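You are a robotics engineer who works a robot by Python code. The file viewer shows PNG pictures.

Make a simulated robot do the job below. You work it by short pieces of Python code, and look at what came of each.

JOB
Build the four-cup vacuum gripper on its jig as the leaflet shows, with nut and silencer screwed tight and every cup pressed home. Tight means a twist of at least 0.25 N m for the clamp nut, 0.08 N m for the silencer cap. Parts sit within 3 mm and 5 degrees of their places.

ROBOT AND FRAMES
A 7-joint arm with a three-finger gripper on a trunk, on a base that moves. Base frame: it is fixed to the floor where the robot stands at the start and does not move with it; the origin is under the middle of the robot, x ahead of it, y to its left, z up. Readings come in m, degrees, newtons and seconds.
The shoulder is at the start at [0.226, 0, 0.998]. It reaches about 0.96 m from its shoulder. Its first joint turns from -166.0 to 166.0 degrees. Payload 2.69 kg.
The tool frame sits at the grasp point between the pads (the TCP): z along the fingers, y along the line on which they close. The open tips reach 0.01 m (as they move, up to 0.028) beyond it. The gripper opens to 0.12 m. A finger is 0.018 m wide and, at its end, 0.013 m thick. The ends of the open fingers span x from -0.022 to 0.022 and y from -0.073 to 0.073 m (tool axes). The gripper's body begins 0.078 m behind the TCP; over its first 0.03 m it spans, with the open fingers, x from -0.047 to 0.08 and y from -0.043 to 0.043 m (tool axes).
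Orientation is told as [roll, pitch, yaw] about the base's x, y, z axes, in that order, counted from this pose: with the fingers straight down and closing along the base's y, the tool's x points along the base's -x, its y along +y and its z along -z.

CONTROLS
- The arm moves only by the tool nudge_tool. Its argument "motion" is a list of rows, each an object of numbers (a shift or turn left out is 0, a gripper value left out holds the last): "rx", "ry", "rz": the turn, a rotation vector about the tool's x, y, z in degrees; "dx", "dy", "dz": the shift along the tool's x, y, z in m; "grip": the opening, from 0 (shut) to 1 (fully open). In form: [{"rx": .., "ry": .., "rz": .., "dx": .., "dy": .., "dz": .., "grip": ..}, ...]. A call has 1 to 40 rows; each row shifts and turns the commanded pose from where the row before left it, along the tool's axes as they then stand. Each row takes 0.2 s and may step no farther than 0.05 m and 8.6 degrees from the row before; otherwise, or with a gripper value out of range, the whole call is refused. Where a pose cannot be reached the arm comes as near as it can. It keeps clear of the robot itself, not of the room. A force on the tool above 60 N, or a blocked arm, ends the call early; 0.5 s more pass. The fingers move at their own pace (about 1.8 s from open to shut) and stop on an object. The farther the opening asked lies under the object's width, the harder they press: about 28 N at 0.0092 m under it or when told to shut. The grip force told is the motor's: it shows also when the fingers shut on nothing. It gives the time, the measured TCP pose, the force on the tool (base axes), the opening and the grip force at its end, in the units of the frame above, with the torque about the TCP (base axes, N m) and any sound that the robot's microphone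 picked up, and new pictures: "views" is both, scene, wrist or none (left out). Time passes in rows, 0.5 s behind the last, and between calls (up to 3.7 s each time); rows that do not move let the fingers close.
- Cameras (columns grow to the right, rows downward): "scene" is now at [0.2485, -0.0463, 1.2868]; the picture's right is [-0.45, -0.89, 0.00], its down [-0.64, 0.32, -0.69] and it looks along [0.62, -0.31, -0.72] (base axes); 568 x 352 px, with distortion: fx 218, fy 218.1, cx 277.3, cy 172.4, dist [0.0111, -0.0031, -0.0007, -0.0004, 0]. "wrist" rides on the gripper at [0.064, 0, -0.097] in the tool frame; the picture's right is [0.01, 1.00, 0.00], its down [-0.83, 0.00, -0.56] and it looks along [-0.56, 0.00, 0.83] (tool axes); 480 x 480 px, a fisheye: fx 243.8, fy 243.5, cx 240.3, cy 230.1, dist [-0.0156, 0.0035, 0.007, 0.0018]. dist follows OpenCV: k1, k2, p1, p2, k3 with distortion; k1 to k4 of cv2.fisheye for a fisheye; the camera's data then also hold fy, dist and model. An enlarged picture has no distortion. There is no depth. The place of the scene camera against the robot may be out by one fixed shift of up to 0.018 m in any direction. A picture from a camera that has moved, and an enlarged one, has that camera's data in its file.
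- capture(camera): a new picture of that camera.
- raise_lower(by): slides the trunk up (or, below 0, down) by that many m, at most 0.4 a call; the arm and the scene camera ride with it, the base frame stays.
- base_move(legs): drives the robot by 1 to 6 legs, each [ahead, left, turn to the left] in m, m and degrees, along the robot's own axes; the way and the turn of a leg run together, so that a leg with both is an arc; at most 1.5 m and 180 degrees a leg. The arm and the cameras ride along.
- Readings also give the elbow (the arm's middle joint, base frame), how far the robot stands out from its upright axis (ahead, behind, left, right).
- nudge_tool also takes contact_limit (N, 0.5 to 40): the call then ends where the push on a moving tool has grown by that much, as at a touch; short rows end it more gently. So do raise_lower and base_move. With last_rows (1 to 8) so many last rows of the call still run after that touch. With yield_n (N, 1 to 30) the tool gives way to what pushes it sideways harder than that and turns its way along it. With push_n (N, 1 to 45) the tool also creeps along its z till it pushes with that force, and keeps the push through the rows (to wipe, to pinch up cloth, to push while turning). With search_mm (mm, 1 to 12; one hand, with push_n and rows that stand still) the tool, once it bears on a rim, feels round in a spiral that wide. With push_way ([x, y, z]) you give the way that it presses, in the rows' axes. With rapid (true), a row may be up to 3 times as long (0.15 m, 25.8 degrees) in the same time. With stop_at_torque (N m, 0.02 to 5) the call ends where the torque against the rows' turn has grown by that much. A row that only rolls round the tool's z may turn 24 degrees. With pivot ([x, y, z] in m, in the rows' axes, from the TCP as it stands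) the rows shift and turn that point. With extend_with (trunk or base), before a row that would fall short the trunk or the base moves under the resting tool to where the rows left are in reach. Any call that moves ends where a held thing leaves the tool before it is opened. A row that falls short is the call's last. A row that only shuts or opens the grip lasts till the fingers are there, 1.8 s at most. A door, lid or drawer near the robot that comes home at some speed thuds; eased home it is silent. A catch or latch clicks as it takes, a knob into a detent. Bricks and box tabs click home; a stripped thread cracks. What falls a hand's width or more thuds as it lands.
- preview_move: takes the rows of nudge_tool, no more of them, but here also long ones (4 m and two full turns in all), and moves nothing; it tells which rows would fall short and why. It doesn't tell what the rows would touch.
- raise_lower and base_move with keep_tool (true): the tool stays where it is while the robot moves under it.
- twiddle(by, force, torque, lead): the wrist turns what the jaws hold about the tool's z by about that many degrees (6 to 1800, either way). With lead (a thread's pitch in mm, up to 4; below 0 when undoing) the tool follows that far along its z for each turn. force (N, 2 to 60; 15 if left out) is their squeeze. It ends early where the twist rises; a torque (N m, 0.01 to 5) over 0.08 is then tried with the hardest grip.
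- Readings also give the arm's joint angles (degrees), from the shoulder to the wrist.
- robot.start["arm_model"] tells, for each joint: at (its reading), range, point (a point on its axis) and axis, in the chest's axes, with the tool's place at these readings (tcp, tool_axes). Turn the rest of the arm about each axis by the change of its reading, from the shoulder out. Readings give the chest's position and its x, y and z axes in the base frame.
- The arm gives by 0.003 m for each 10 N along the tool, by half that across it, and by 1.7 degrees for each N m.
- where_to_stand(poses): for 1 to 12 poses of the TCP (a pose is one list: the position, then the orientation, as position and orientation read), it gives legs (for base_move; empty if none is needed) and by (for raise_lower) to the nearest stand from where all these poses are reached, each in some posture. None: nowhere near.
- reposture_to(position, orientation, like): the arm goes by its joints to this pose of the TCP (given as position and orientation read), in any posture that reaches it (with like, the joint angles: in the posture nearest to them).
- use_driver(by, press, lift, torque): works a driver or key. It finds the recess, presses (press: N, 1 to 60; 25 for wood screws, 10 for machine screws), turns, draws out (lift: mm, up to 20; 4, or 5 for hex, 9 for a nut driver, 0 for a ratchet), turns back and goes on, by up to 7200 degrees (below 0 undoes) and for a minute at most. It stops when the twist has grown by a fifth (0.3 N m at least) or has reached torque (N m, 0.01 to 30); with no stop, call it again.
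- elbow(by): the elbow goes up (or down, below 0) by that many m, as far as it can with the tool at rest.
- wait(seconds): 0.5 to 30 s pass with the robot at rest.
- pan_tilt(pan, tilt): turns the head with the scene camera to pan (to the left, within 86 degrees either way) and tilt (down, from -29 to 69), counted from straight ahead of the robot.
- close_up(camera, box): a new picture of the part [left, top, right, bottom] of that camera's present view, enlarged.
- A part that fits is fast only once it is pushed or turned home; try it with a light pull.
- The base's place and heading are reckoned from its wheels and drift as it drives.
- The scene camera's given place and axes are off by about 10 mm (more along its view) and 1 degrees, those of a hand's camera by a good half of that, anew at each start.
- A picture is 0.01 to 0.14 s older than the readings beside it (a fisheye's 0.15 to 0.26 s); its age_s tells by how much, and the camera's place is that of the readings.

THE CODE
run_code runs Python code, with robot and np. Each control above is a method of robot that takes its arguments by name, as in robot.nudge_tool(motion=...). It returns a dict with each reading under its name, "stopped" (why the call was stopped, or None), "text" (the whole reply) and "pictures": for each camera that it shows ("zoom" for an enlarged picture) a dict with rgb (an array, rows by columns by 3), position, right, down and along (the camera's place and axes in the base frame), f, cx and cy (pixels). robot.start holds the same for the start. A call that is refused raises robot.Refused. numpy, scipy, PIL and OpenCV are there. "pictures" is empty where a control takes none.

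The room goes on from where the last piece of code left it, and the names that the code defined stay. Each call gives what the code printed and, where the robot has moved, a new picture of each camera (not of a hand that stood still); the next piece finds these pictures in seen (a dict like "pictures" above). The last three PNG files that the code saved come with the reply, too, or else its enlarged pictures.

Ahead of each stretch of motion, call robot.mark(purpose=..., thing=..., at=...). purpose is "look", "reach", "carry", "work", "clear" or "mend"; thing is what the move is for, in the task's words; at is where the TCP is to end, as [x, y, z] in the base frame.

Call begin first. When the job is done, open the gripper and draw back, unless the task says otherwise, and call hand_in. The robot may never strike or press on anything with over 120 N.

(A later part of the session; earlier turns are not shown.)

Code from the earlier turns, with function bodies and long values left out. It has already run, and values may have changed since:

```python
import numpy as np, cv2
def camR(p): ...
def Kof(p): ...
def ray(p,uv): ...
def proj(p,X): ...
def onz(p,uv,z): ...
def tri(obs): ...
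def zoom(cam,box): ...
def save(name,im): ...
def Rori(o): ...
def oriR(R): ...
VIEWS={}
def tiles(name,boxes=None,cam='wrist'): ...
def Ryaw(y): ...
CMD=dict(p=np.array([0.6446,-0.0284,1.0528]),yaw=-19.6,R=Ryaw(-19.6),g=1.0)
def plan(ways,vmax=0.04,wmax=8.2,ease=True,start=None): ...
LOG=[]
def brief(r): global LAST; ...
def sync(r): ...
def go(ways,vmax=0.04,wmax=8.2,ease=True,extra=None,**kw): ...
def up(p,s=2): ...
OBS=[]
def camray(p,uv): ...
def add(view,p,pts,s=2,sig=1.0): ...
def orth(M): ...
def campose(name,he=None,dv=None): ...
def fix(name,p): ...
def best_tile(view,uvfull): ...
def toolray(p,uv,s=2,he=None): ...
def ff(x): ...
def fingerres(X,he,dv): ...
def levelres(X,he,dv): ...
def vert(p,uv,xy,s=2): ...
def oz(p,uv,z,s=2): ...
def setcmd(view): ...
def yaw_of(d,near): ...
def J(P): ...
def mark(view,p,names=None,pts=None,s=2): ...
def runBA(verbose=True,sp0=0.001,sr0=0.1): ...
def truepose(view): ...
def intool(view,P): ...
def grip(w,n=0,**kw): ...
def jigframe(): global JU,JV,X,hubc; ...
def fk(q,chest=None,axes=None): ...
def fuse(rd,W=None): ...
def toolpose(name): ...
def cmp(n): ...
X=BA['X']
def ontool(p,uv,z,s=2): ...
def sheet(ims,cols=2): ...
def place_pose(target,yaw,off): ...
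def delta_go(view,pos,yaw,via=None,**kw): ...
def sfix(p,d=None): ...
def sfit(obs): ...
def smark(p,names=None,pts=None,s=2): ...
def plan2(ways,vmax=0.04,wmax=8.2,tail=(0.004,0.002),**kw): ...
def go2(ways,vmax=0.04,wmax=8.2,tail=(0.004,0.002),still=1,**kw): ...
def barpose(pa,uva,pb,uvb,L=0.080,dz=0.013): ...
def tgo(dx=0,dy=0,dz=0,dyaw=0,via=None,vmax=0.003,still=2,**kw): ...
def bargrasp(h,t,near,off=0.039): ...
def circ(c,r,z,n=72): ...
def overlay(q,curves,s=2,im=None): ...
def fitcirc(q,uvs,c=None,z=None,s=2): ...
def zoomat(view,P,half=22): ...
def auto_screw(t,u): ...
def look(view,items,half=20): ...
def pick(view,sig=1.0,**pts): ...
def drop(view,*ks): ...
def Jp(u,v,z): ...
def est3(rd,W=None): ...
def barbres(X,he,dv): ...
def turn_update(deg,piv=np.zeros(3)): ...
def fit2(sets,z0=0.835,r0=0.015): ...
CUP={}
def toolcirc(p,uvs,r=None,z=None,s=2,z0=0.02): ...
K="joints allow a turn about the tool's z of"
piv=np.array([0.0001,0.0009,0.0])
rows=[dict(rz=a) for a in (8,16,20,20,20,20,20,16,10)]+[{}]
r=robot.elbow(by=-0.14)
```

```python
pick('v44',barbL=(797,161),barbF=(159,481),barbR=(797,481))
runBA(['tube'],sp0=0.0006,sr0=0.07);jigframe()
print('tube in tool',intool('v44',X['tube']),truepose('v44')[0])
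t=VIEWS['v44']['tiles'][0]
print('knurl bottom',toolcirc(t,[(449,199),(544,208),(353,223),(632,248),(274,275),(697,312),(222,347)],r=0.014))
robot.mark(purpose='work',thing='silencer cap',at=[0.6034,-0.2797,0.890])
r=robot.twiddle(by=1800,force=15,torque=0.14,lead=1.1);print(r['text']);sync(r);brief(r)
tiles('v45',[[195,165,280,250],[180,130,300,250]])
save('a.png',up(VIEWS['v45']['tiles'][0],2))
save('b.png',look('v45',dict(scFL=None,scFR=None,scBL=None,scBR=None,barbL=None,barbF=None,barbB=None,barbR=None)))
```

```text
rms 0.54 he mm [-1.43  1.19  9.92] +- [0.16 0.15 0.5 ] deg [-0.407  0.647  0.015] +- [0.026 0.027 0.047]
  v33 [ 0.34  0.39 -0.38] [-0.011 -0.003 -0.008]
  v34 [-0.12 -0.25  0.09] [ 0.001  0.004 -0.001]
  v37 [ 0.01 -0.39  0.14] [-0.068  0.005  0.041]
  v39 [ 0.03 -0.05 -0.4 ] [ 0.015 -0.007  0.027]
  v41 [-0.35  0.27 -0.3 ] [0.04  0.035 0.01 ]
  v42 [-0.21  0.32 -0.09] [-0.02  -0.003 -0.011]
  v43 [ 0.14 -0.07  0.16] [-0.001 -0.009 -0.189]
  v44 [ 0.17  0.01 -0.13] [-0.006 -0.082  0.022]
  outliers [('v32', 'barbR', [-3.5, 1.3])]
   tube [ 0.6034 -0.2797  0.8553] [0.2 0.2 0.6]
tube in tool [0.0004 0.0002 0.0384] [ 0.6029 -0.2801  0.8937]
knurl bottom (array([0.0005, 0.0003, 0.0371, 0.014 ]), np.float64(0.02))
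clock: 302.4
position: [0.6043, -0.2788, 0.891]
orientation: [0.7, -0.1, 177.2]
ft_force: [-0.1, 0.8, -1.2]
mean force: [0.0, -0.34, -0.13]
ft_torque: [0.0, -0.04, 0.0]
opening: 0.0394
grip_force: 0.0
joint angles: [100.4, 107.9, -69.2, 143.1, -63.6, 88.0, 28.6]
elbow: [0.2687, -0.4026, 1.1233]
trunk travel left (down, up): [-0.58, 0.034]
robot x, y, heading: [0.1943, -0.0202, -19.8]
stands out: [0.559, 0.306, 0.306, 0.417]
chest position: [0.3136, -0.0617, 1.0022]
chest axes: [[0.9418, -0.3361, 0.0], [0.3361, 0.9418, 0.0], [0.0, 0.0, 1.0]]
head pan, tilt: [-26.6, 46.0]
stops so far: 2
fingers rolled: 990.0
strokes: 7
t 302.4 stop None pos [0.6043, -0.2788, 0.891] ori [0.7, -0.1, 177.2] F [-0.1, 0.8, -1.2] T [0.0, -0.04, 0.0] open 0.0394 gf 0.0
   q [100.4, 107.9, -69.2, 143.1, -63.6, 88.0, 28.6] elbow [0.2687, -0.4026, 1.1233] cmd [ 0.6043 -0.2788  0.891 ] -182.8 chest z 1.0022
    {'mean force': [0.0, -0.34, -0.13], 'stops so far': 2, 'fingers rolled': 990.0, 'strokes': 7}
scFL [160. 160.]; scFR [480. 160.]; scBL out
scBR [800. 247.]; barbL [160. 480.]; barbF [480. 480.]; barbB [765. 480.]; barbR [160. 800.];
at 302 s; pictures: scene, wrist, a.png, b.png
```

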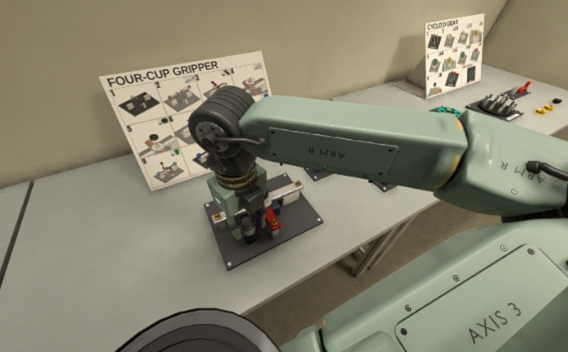

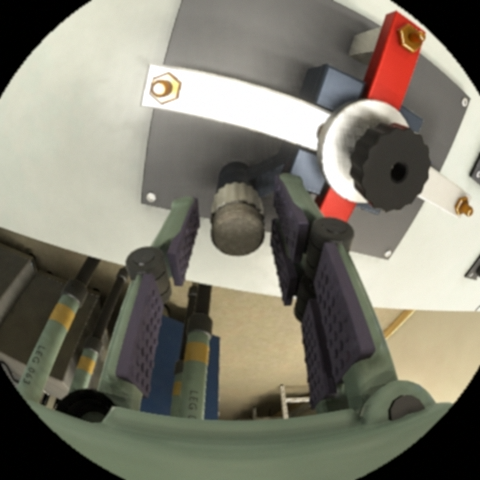

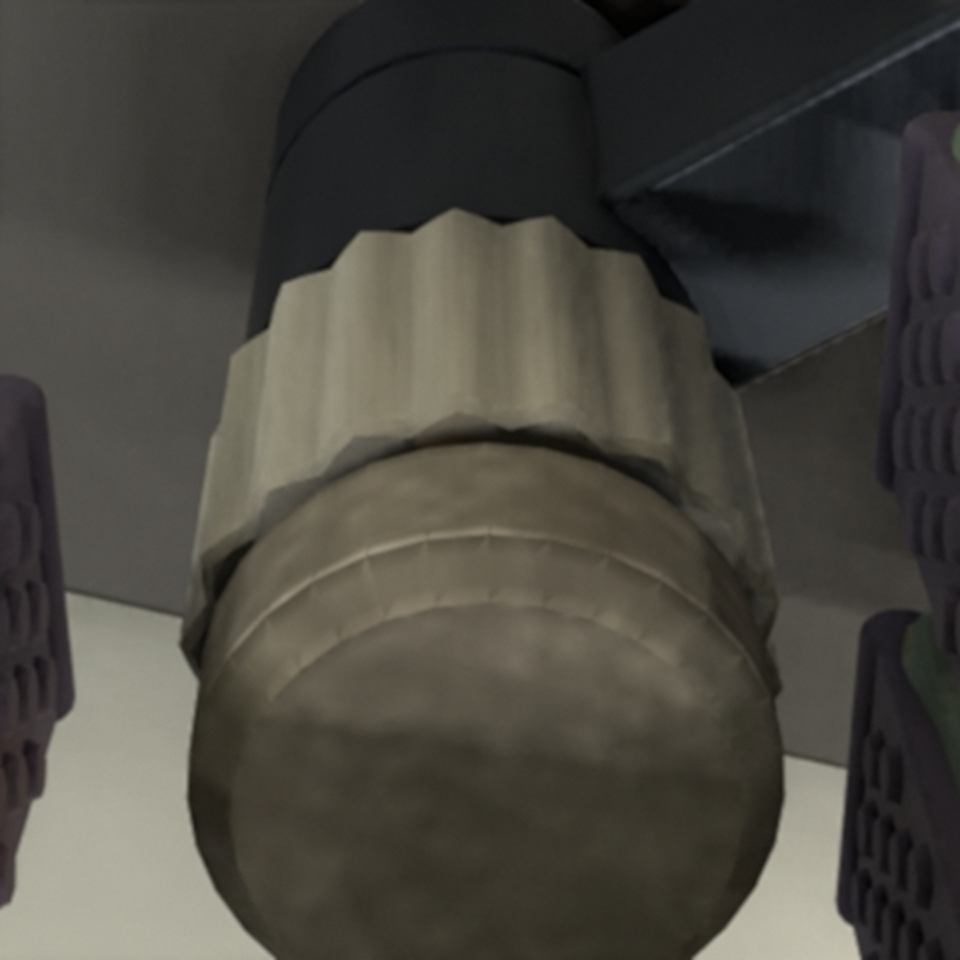

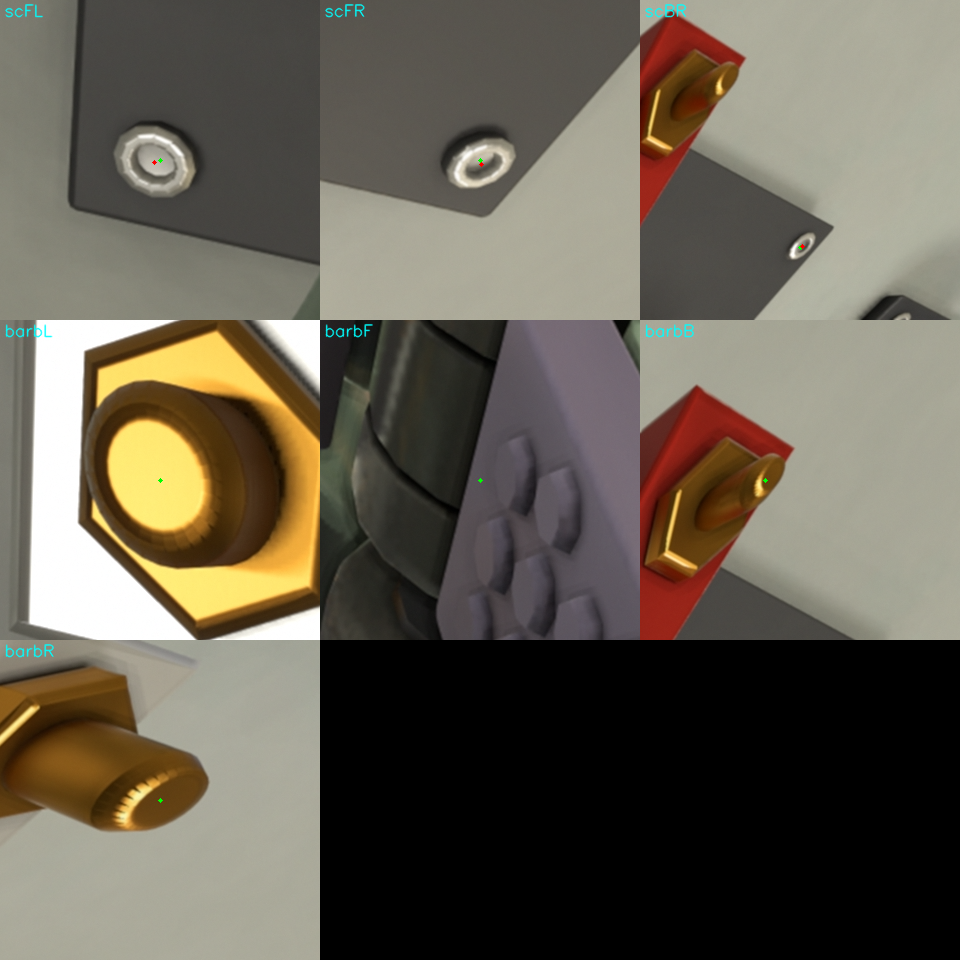

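```python
pick('v45',barbL=(158,475),barbB=(768,479),barbR=(164,799))
runBA(['tube'],sp0=0.0006,sr0=0.07);jigframe()
print('tube in tool',intool('v45',X['tube']),truepose('v45')[0])
t=VIEWS['v45']['tiles'][0]
c=toolcirc(t,[(456,207),(553,215),(361,230),(640,256),(282,283),(705,319),(231,355)],r=0.014);print('knurl bottom',c,truepose('v45')[0][2]-c[0][2])
robot.mark(purpose='work',thing='silencer cap',at=[0.6034,-0.2797,0.888])
r=robot.twiddle(by=1800,force=15,torque=0.14,lead=1.2);print(r['text']);sync(r);brief(r)
tiles('v46',[[195,165,280,250],[180,130,300,250]])
save('a.png',up(VIEWS['v46']['tiles'][0],2))
save('b.png',look('v46',dict(scFL=None,scFR=None,scBL=None,scBR=None,barbL=None,barbF=None,barbB=None,barbR=None)))
```

```text
rms 0.55 he mm [-1.47  1.17  9.91] +- [0.15 0.14 0.5 ] deg [-0.416  0.659  0.013] +- [0.025 0.026 0.047]
  v34 [-0.12 -0.24  0.09] [ 0.001  0.004 -0.001]
  v37 [ 0.02 -0.4   0.18] [-0.06   0.014  0.037]
  v39 [ 0.04 -0.02 -0.36] [0.009 0.001 0.023]
  v41 [-0.35  0.26 -0.25] [0.043 0.032 0.008]
  v42 [-0.21  0.32 -0.05] [-0.017 -0.006 -0.013]
  v43 [ 0.14 -0.05  0.16] [-0.001 -0.009 -0.198]
  v44 [ 0.19 -0.   -0.09] [ 0.004 -0.073  0.02 ]
  v45 [-0.17  0.04 -0.54] [-0.078 -0.044  0.04 ]
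  outliers [('v32', 'barbR', [-3.7, 1.5])]
   tube [ 0.6034 -0.2797  0.8554] [0.2 0.2 0.6]
tube in tool [-0.0001  0.0008  0.0345] [ 0.6036 -0.2784  0.8898]
knurl bottom (array([-0.0001,  0.0007,  0.0375,  0.014 ]), np.float64(0.03)) 0.8523121016586287
clock: 323.2
position: [0.6032, -0.2817, 0.8898]
orientation: [-1.1, -0.2, -16.0]
ft_force: [0.3, -0.5, 0.4]
mean force: [-0.21, 0.26, -0.15]
ft_torque: [0.01, 0.0, 0.01]
opening: 0.0405
grip_force: 0.1
joint angles: [88.5, 81.5, -60.9, 143.3, -72.0, 114.6, -127.4]
elbow: [0.3261, -0.4446, 0.9686]
trunk travel left (down, up): [-0.582, 0.031]
robot x, y, heading: [0.1943, -0.0202, -19.8]
stands out: [0.523, 0.306, 0.306, 0.429]
chest position: [0.3141, -0.0606, 1.0046]
chest axes: [[0.9418, -0.3361, 0.0], [0.3361, 0.9418, 0.0], [0.0, 0.0, 1.0]]
head pan, tilt: [-26.6, 46.0]
stops so far: 2
fingers rolled: 2.0
strokes: 2
stopped: the twist at the wrist rose to the torque asked for
t 323.2 stop the twist at the wrist rose to the torque asked for pos [0.6032, -0.2817, 0.8898] ori [-1.1, -0.2, -16.0] F [0.3, -0.5, 0.4] T [0.01, 0.0, 0.01] open 0.0405 gf 0.1
   q [88.5, 81.5, -60.9, 143.3, -72.0, 114.6, -127.4] elbow [0.3261, -0.4446, 0.9686] cmd [ 0.6032 -0.2817  0.8898] -16.0 chest z 1.0046
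    {'mean force': [-0.21, 0.26, -0.15], 'stops so far': 2, 'fingers rolled': 2.0, 'strokes': 2}
scFL [160. 160.]; scFR [480. 160.]; scBL [800. 160.]; scBR [160. 480.]; barbL [480. 480.]; barbF [800. 480.]; barbB [160. 800.]; barbR [480. 800.];
at 323 s; pictures: scene, wrist, a.png, b.png
```

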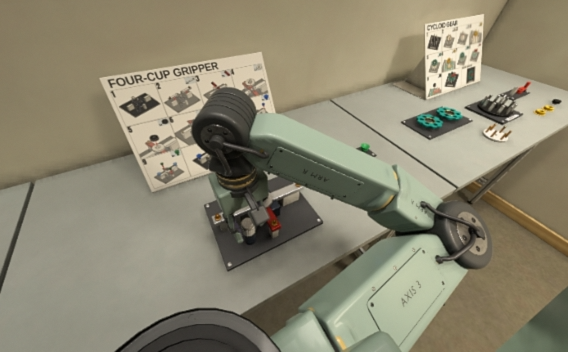

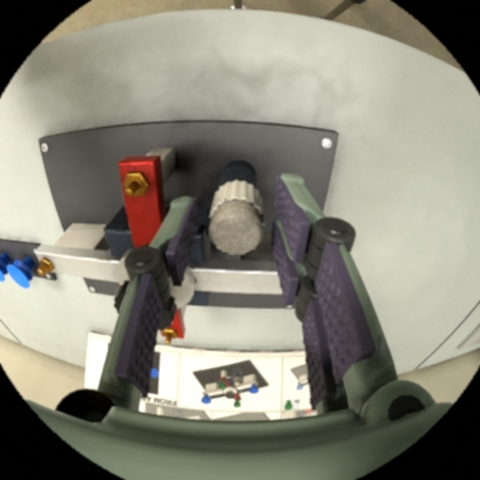

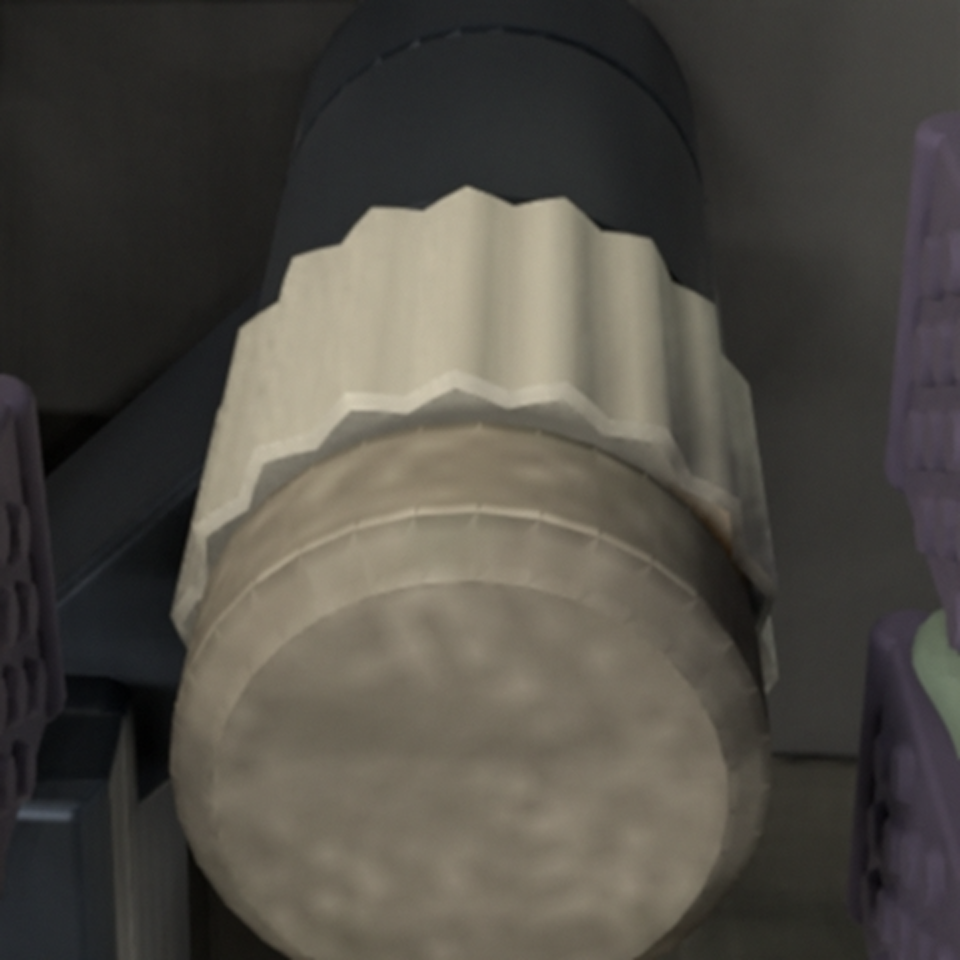

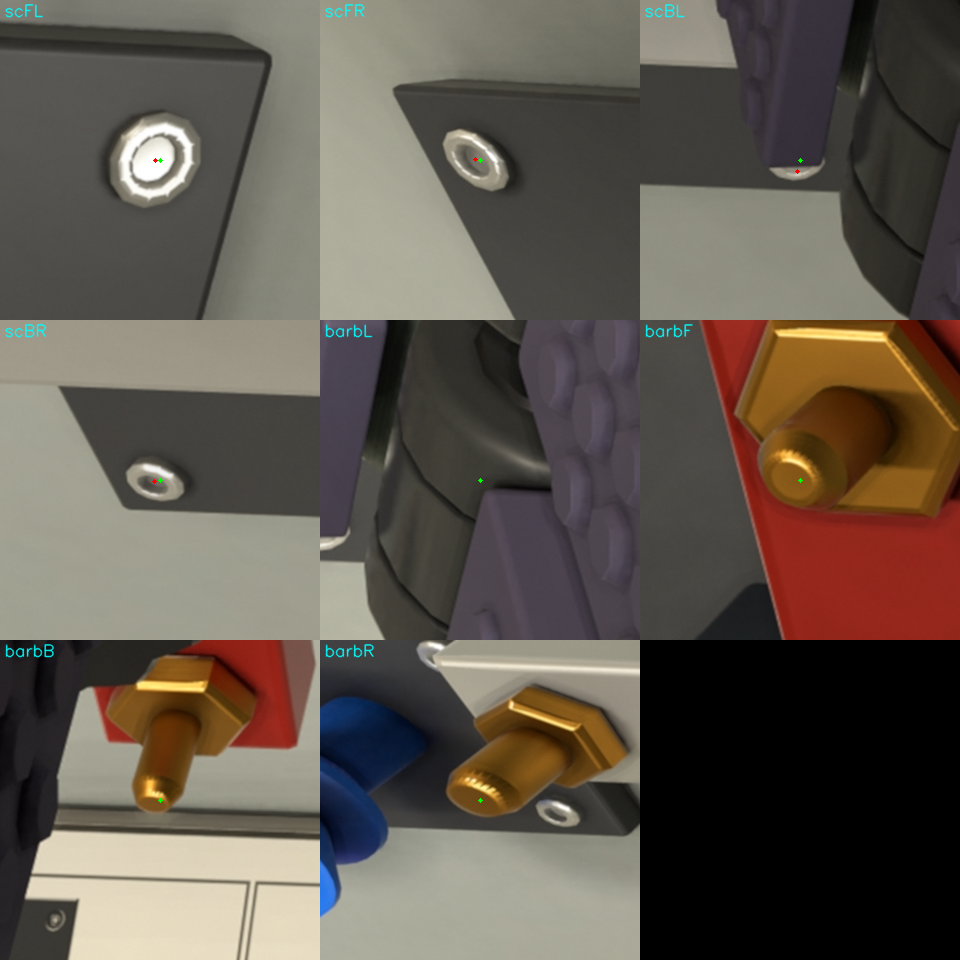

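```python
OBS[:]=[o for o in OBS if not(o[0]=='v46' and o[1]=='scBL')]
pick('v46',barbF=(793,480),barbB=(154,801),barbR=(475,800))
runBA(['tube','barbL','barbR','barbF','barbB'],sp0=0.0006,sr0=0.07);jigframe()
tp=truepose('v46');print('tube in tool',intool('v46',X['tube']),tp[0],oriR(tp[1]))
t=VIEWS['v46']['tiles'][0];q=fix('v46',t)
kb=[(468,185),(565,196),(373,207),(652,237),(292,257),(714,301),(240,328)]
print('knurl bottom',fitcirc(q,kb,c=X['tube']))
top=[(475,581),(390,592),(290,642),(225,730),(213,790),(590,600),(680,665),(725,760),(715,860)]
print('top',fitcirc(q,top,c=X['tube']),fitcirc(q,top,z=0.8845))
z=zoom('scene',[228,210,273,250]);save('a.png',up(z,2))
z=zoom('wrist',[150,340,310,420]);save('b.png',up(z,2)[::-1,::-1])
z=zoom('scene',[100,60,260,195]);save('c.png',up(z,2))
```

```text
rms 0.55 he mm [-1.48  1.18  9.9 ] +- [0.15 0.14 0.5 ] deg [-0.418  0.66   0.01 ] +- [0.025 0.025 0.047]
  v37 [ 0.01 -0.41  0.19] [-0.062  0.014  0.035]
  v39 [ 0.03 -0.03 -0.36] [0.008 0.002 0.022]
  v41 [-0.36  0.23 -0.25] [0.038 0.03  0.004]
  v42 [-0.22  0.29 -0.05] [-0.022 -0.007 -0.017]
  v43 [ 0.12 -0.07  0.16] [-0.001 -0.008 -0.2  ]
  v44 [ 0.18 -0.02 -0.1 ] [ 0.006 -0.073  0.018]
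  v45 [-0.16  0.03 -0.54] [-0.075 -0.046  0.039]
  v46 [ 0.15  0.36 -0.06] [0.041 0.008 0.04 ]
  outliers [('v32', 'barbR', [-3.8, 1.6])]
   tube [ 0.6034 -0.2797  0.8554] [0.2 0.2 0.6]
   barbL [ 0.6716 -0.2503  0.8742] [0.2 0.2 0.5]
   barbR [ 0.6055 -0.4478  0.8745] [0.2 0.3 0.5]
   barbF [ 0.5717 -0.327   0.8743] [0.2 0.2 0.5]
   barbB [ 0.7044 -0.3716  0.874 ] [0.2 0.2 0.5]
tube in tool [0.0011 0.0012 0.0342] [ 0.6042 -0.2805  0.8896] [ -1.0522  -0.2505 -15.9554]
knurl bottom (array([ 0.8526,  0.5918, -0.2835,  0.0141]), np.float64(0.00017501208467356547))
top (array([ 0.8855,  0.6438, -0.2929,  0.0107]), np.float64(0.00022062461934102898)) (array([ 0.8845,  0.604 , -0.28  ,  0.0109]), np.float64(0.0001736023842223624))
at 323 s; pictures: a.png, b.png, c.png
```

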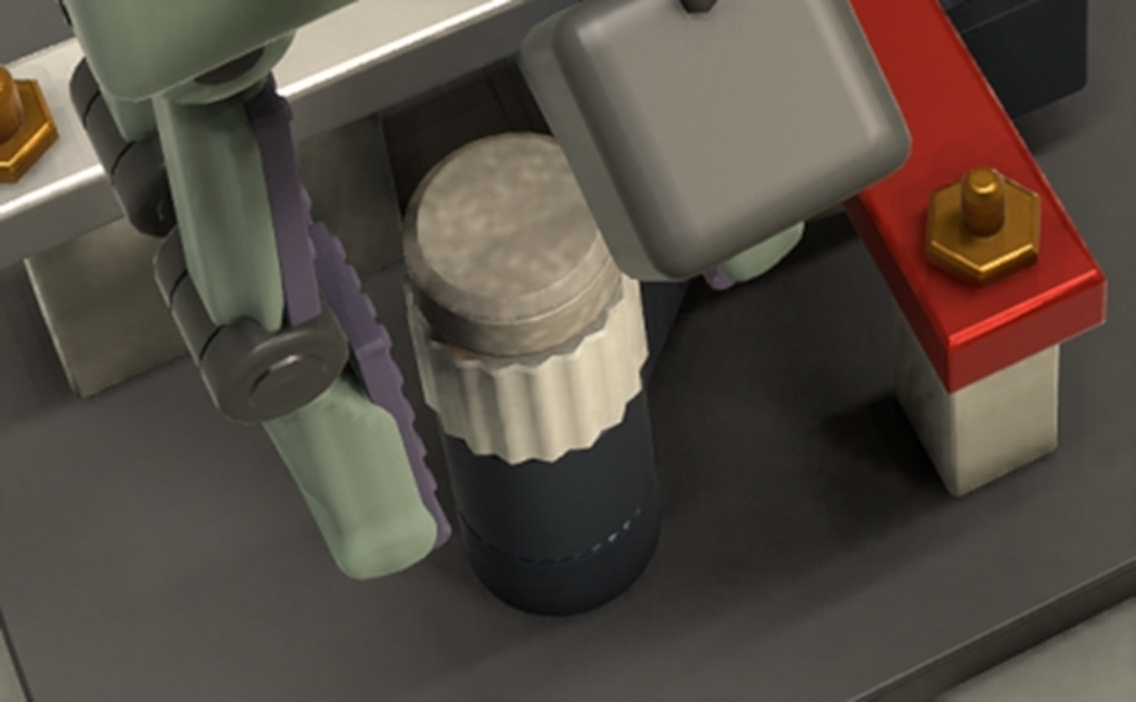

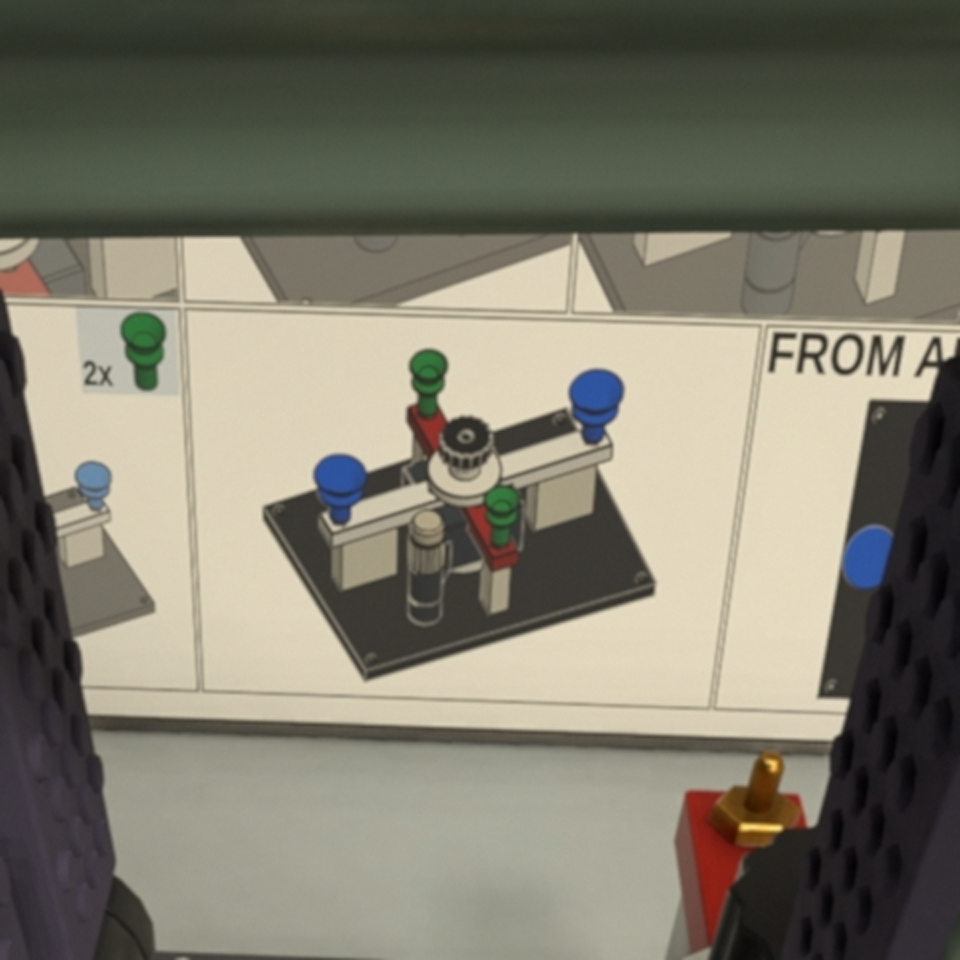

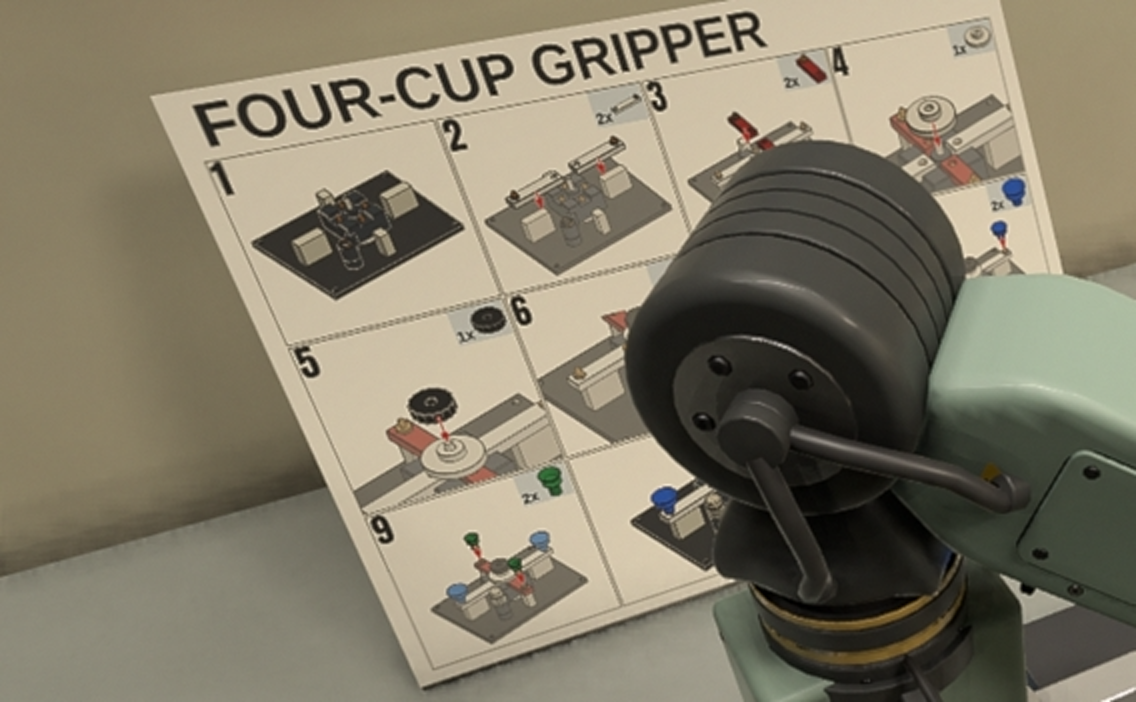

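```python
X['b1']=CUP['b1'][0][:3]
C={k:np.array([v[0][0],v[0][1],0.836]) for k,v in CUP.items()};X.pop('b1')
robot.mark(purpose='clear',thing='silencer cap',at=[0.6035,-0.281,0.93])
CMD['g']=0.0405/0.12
yw=-108.5
tgt=place_pose([C['b1'][0],C['b1'][1],0.856],yw,[0,0.0007,0])
robot.mark(purpose='reach',thing='blue cup',at=[round(tgt[0],4),round(tgt[1],4),0.8435])
ways=[(CMD['p']+[0,0,0.058],CMD['yaw'],None),((0.615,-0.43,0.948),-62,0.06/0.12),((tgt[0],tgt[1],0.915),yw,None),(tgt,yw,None)]
r=go2(ways,vmax=0.036,still=2)
tiles('v47',[[185,150,290,255],[180,130,300,250]])
t=VIEWS['v47']['tiles'][0];q=fix('v47',t)
save('a.png',overlay(q,[circ(C['b1'],0.020,0.836),circ(C['b1'],0.009,0.806)],s=2))
save('b.png',look('v47',dict(scFL=None,scFR=None,scBL=None,scBR=None,rk1=None,rk2=None,barbR=None)))
```

```text
t 327.5 stop None pos [0.6256, -0.5767, 0.8561] ori [0.1, 0.2, -108.5] F [1.0, -0.5, -0.2] T [0.0, -0.01, 0.03] open 0.0597 gf 0.1
   q [94.7, 103.8, -89.0, 95.3, -76.0, 89.6, -90.5] elbow [0.2956, -0.4275, 1.0853] cmd [ 0.6256 -0.5776  0.856 ] -108.5 chest z 0.9984
    {'mean force': [0.01, -0.13, -0.12], "joints allow a turn about the tool's z of": [100.0, -80.0], 'stops so far': 2}
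scFL out
scFR [160. 207.]; scBL out
scBR [480. 160.]; rk1 [800. 160.]; rk2 [160. 480.]; barbR out
at 328 s; pictures: scene, wrist, a.png, b.png
```

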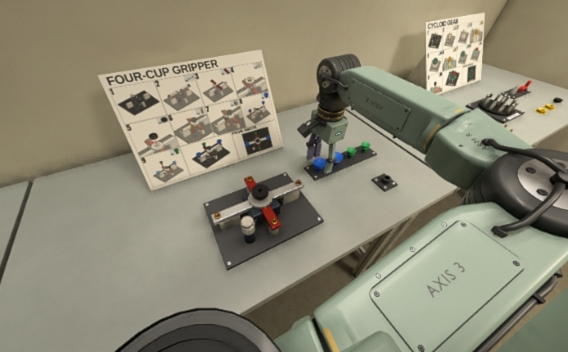

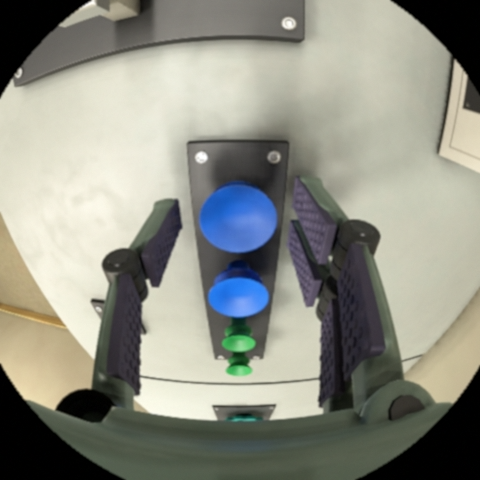

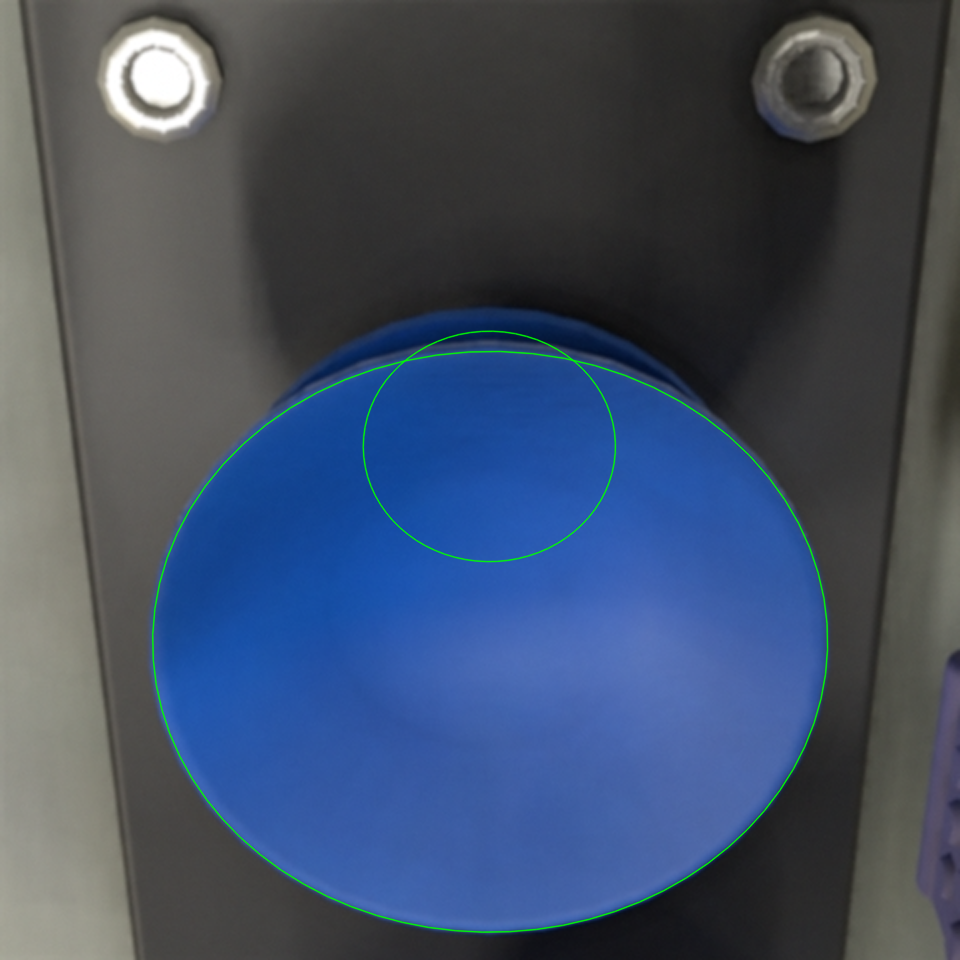

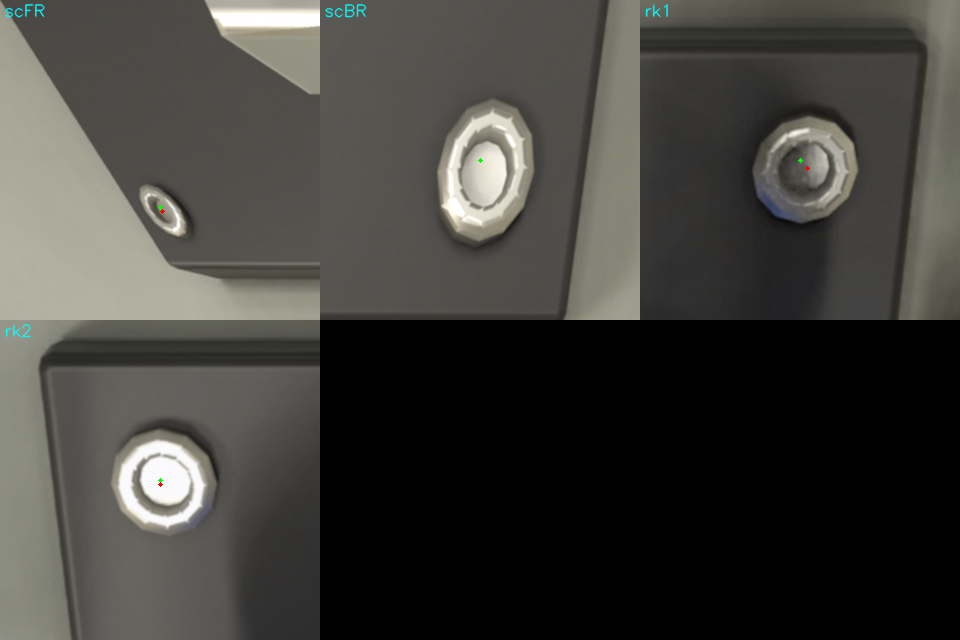

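```python
pick('v47',rk1=(805,169),rk2=(164,482),scBR=(486,173))
runBA(['rk1','rk2'],sp0=0.0006,sr0=0.07);jigframe()
print('b1 in tool',intool('v47',C['b1']),truepose('v47')[0])
def rimfit(t,col='b',seed=None):
    """ellipse of the coloured rim: returns sub-pixel outline points of the blob"""
    im=cv2.GaussianBlur(t['rgb'].astype(np.float32),(0,0),1.0)
    m=(im[...,2]-im[...,0]) if col=='b' else (im[...,1]-0.5*(im[...,0]+im[...,2]))
    return m
t=VIEWS['v47']['tiles'][0]
rim=[(490,346),(152,640),(828,640),(490,932),(245,440),(735,435),(240,835),(745,830)]
print(toolcirc(t,rim,r=0.020),toolcirc(t,rim,z=0.020))
z=zoom('wrist',[200,255,280,385]);q=fix('v47',z)
save('a.png',overlay(q,[circ(C['b2'],0.020,0.836),circ(C['b2'],0.009,0.806),circ(C['b2'],0.017,0.823),circ(C['g1'],0.014,0.836),circ(C['g2'],0.014,0.836)],s=2))
save('b.png',up(zoom('wrist',[203,253,275,325]),2))
save('c.png',up(zoom('scene',[300,135,380,185]),2))
```

```text
rms 0.54 he mm [-1.45  1.16  9.9 ] +- [0.15 0.14 0.5 ] deg [-0.42   0.657  0.006] +- [0.024 0.025 0.044]
  v39 [ 0.03 -0.06 -0.36] [0.007 0.001 0.021]
  v41 [-0.37  0.22 -0.23] [0.036 0.033 0.003]
  v42 [-0.23  0.27 -0.04] [-0.024 -0.004 -0.018]
  v43 [ 0.12 -0.09  0.17] [-0.001 -0.009 -0.2  ]
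  v44 [ 0.18 -0.04 -0.09] [ 0.005 -0.073  0.018]
  v45 [-0.17 -0.01 -0.53] [-0.077 -0.048  0.039]
  v46 [ 0.13  0.35 -0.05] [0.04  0.011 0.039]
  v47 [-0.2   0.63 -0.2 ] [-0.012 -0.013  0.007]
  outliers [('v32', 'barbR', [-3.8, 1.7])]
   rk1 [ 0.6543 -0.5586  0.8069] [0.3 0.4 0.6]
   rk2 [ 0.6144 -0.5454  0.8068] [0.3 0.4 0.6]
b1 in tool [-0.0017  0.0018  0.0198] [ 0.6251 -0.5757  0.8558]
(array([-0.0008,  0.0014,  0.0196,  0.02  ]), np.float64(0.14)) (array([-0.001 ,  0.0014,  0.0801,  0.0201]), np.float64(0.14))
at 328 s; pictures: a.png, b.png, c.png
```

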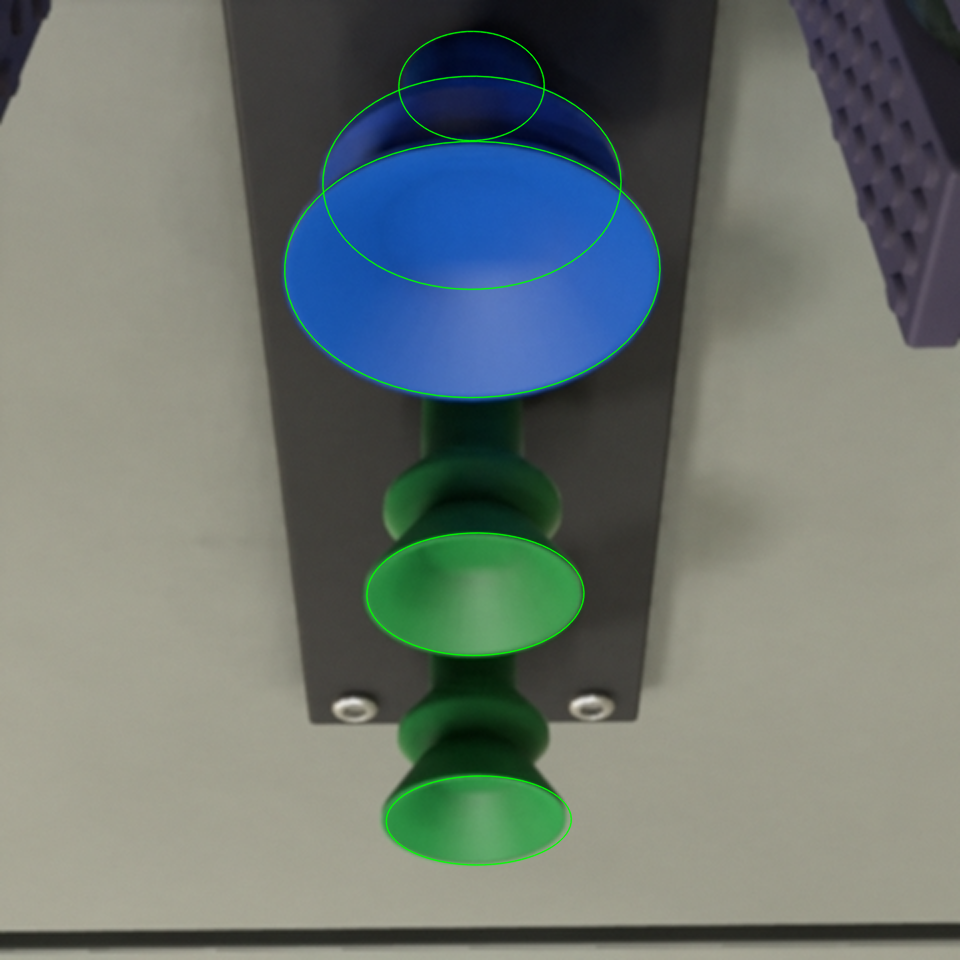

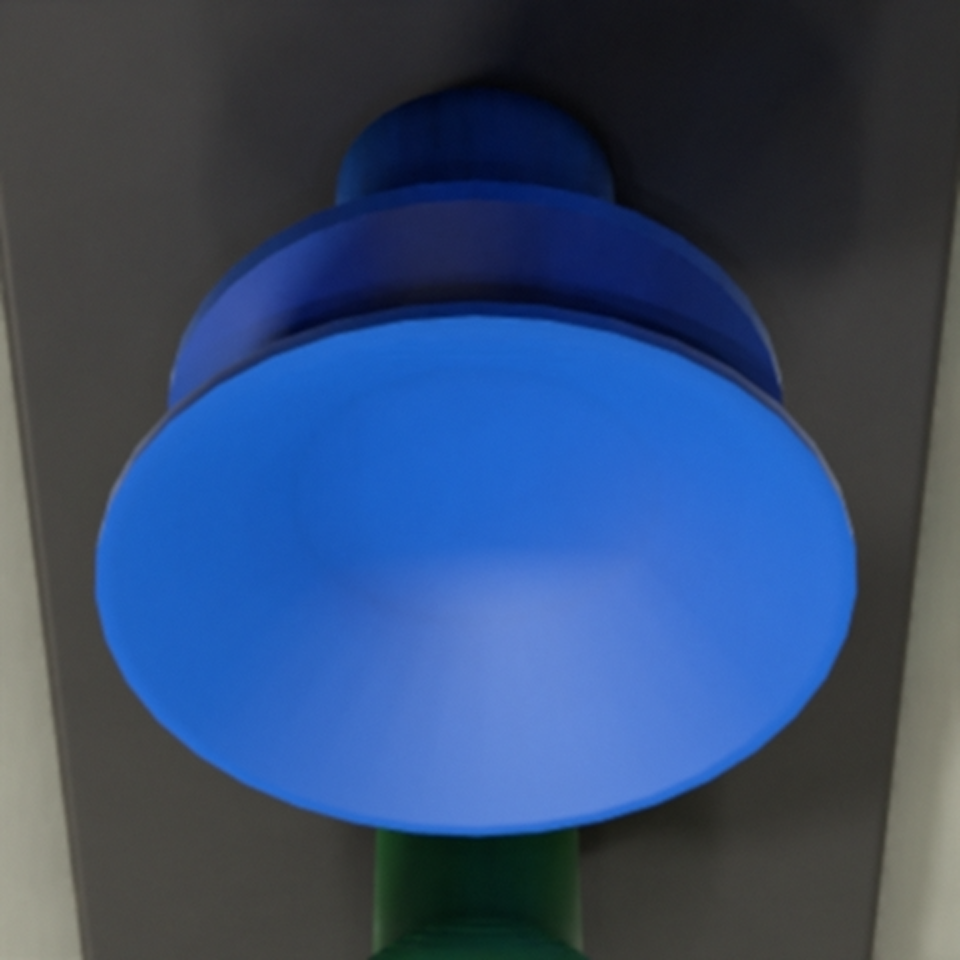

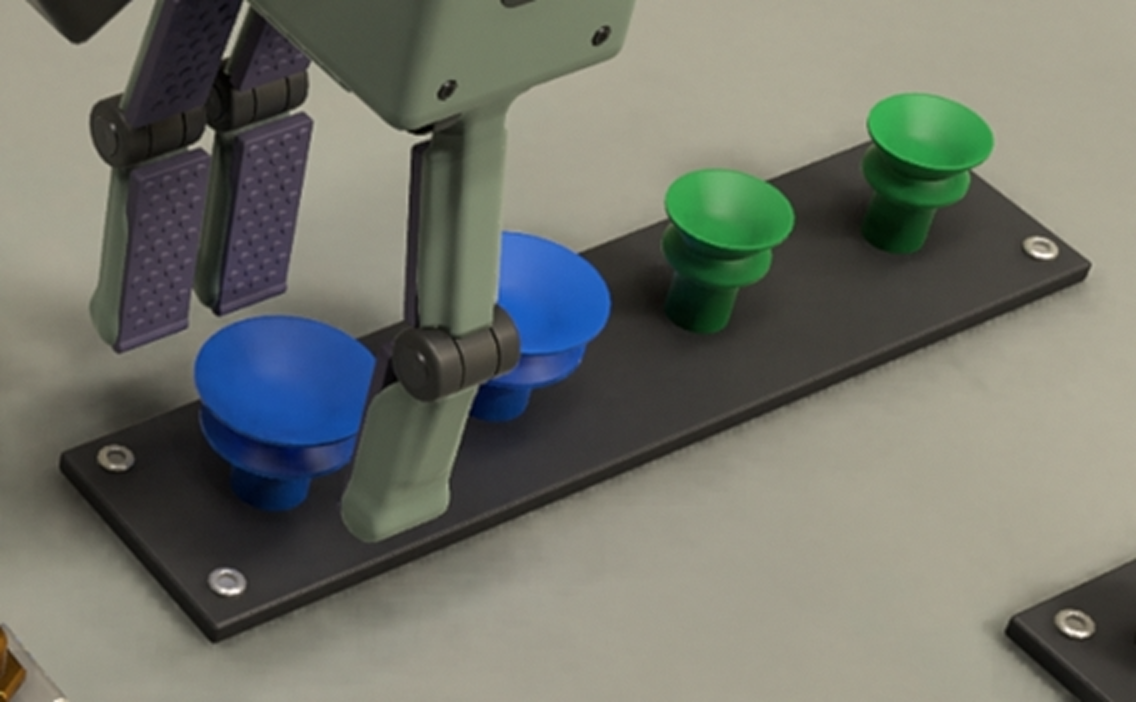

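```python
robot.mark(purpose='reach',thing='blue cup',at=[0.6258,-0.5778,0.8435])
d=CMD['R']@np.array([-0.001,0.0006,0.012])
rows,end=plan([(CMD['p']+d,CMD['yaw'],0.052/0.12)],0.005,8.2,False)
r=robot.nudge_tool(motion=rows+[dict(grip=0.0)]+[{}]);CMD.update(end);CMD['g']=0;brief(r)
tiles('v48',[[185,165,290,270],[180,130,300,250]])
save('a.png',up(VIEWS['v48']['tiles'][0],2))
save('c.png',up(zoom('scene',[300,140,350,180]),2))
```

```text
t 329.5 stop None pos [0.6277, -0.576, 0.843] ori [0.0, 0.2, -108.5] F [-0.1, 0.3, 0.3] T [0.04, 0.03, -0.02] open 0.0376 gf 27.6
   q [94.5, 102.9, -90.0, 95.6, -77.0, 88.7, -90.2] elbow [0.2957, -0.428, 1.0789] cmd [ 0.6258 -0.5787  0.844 ] -108.5 chest z 0.9985
    {'mean force': [-0.27, 0.22, 0.4], "joints allow a turn about the tool's z of": [120.0, -80.0], 'stops so far': 2}
at 330 s; pictures: scene, wrist, a.png, c.png
```

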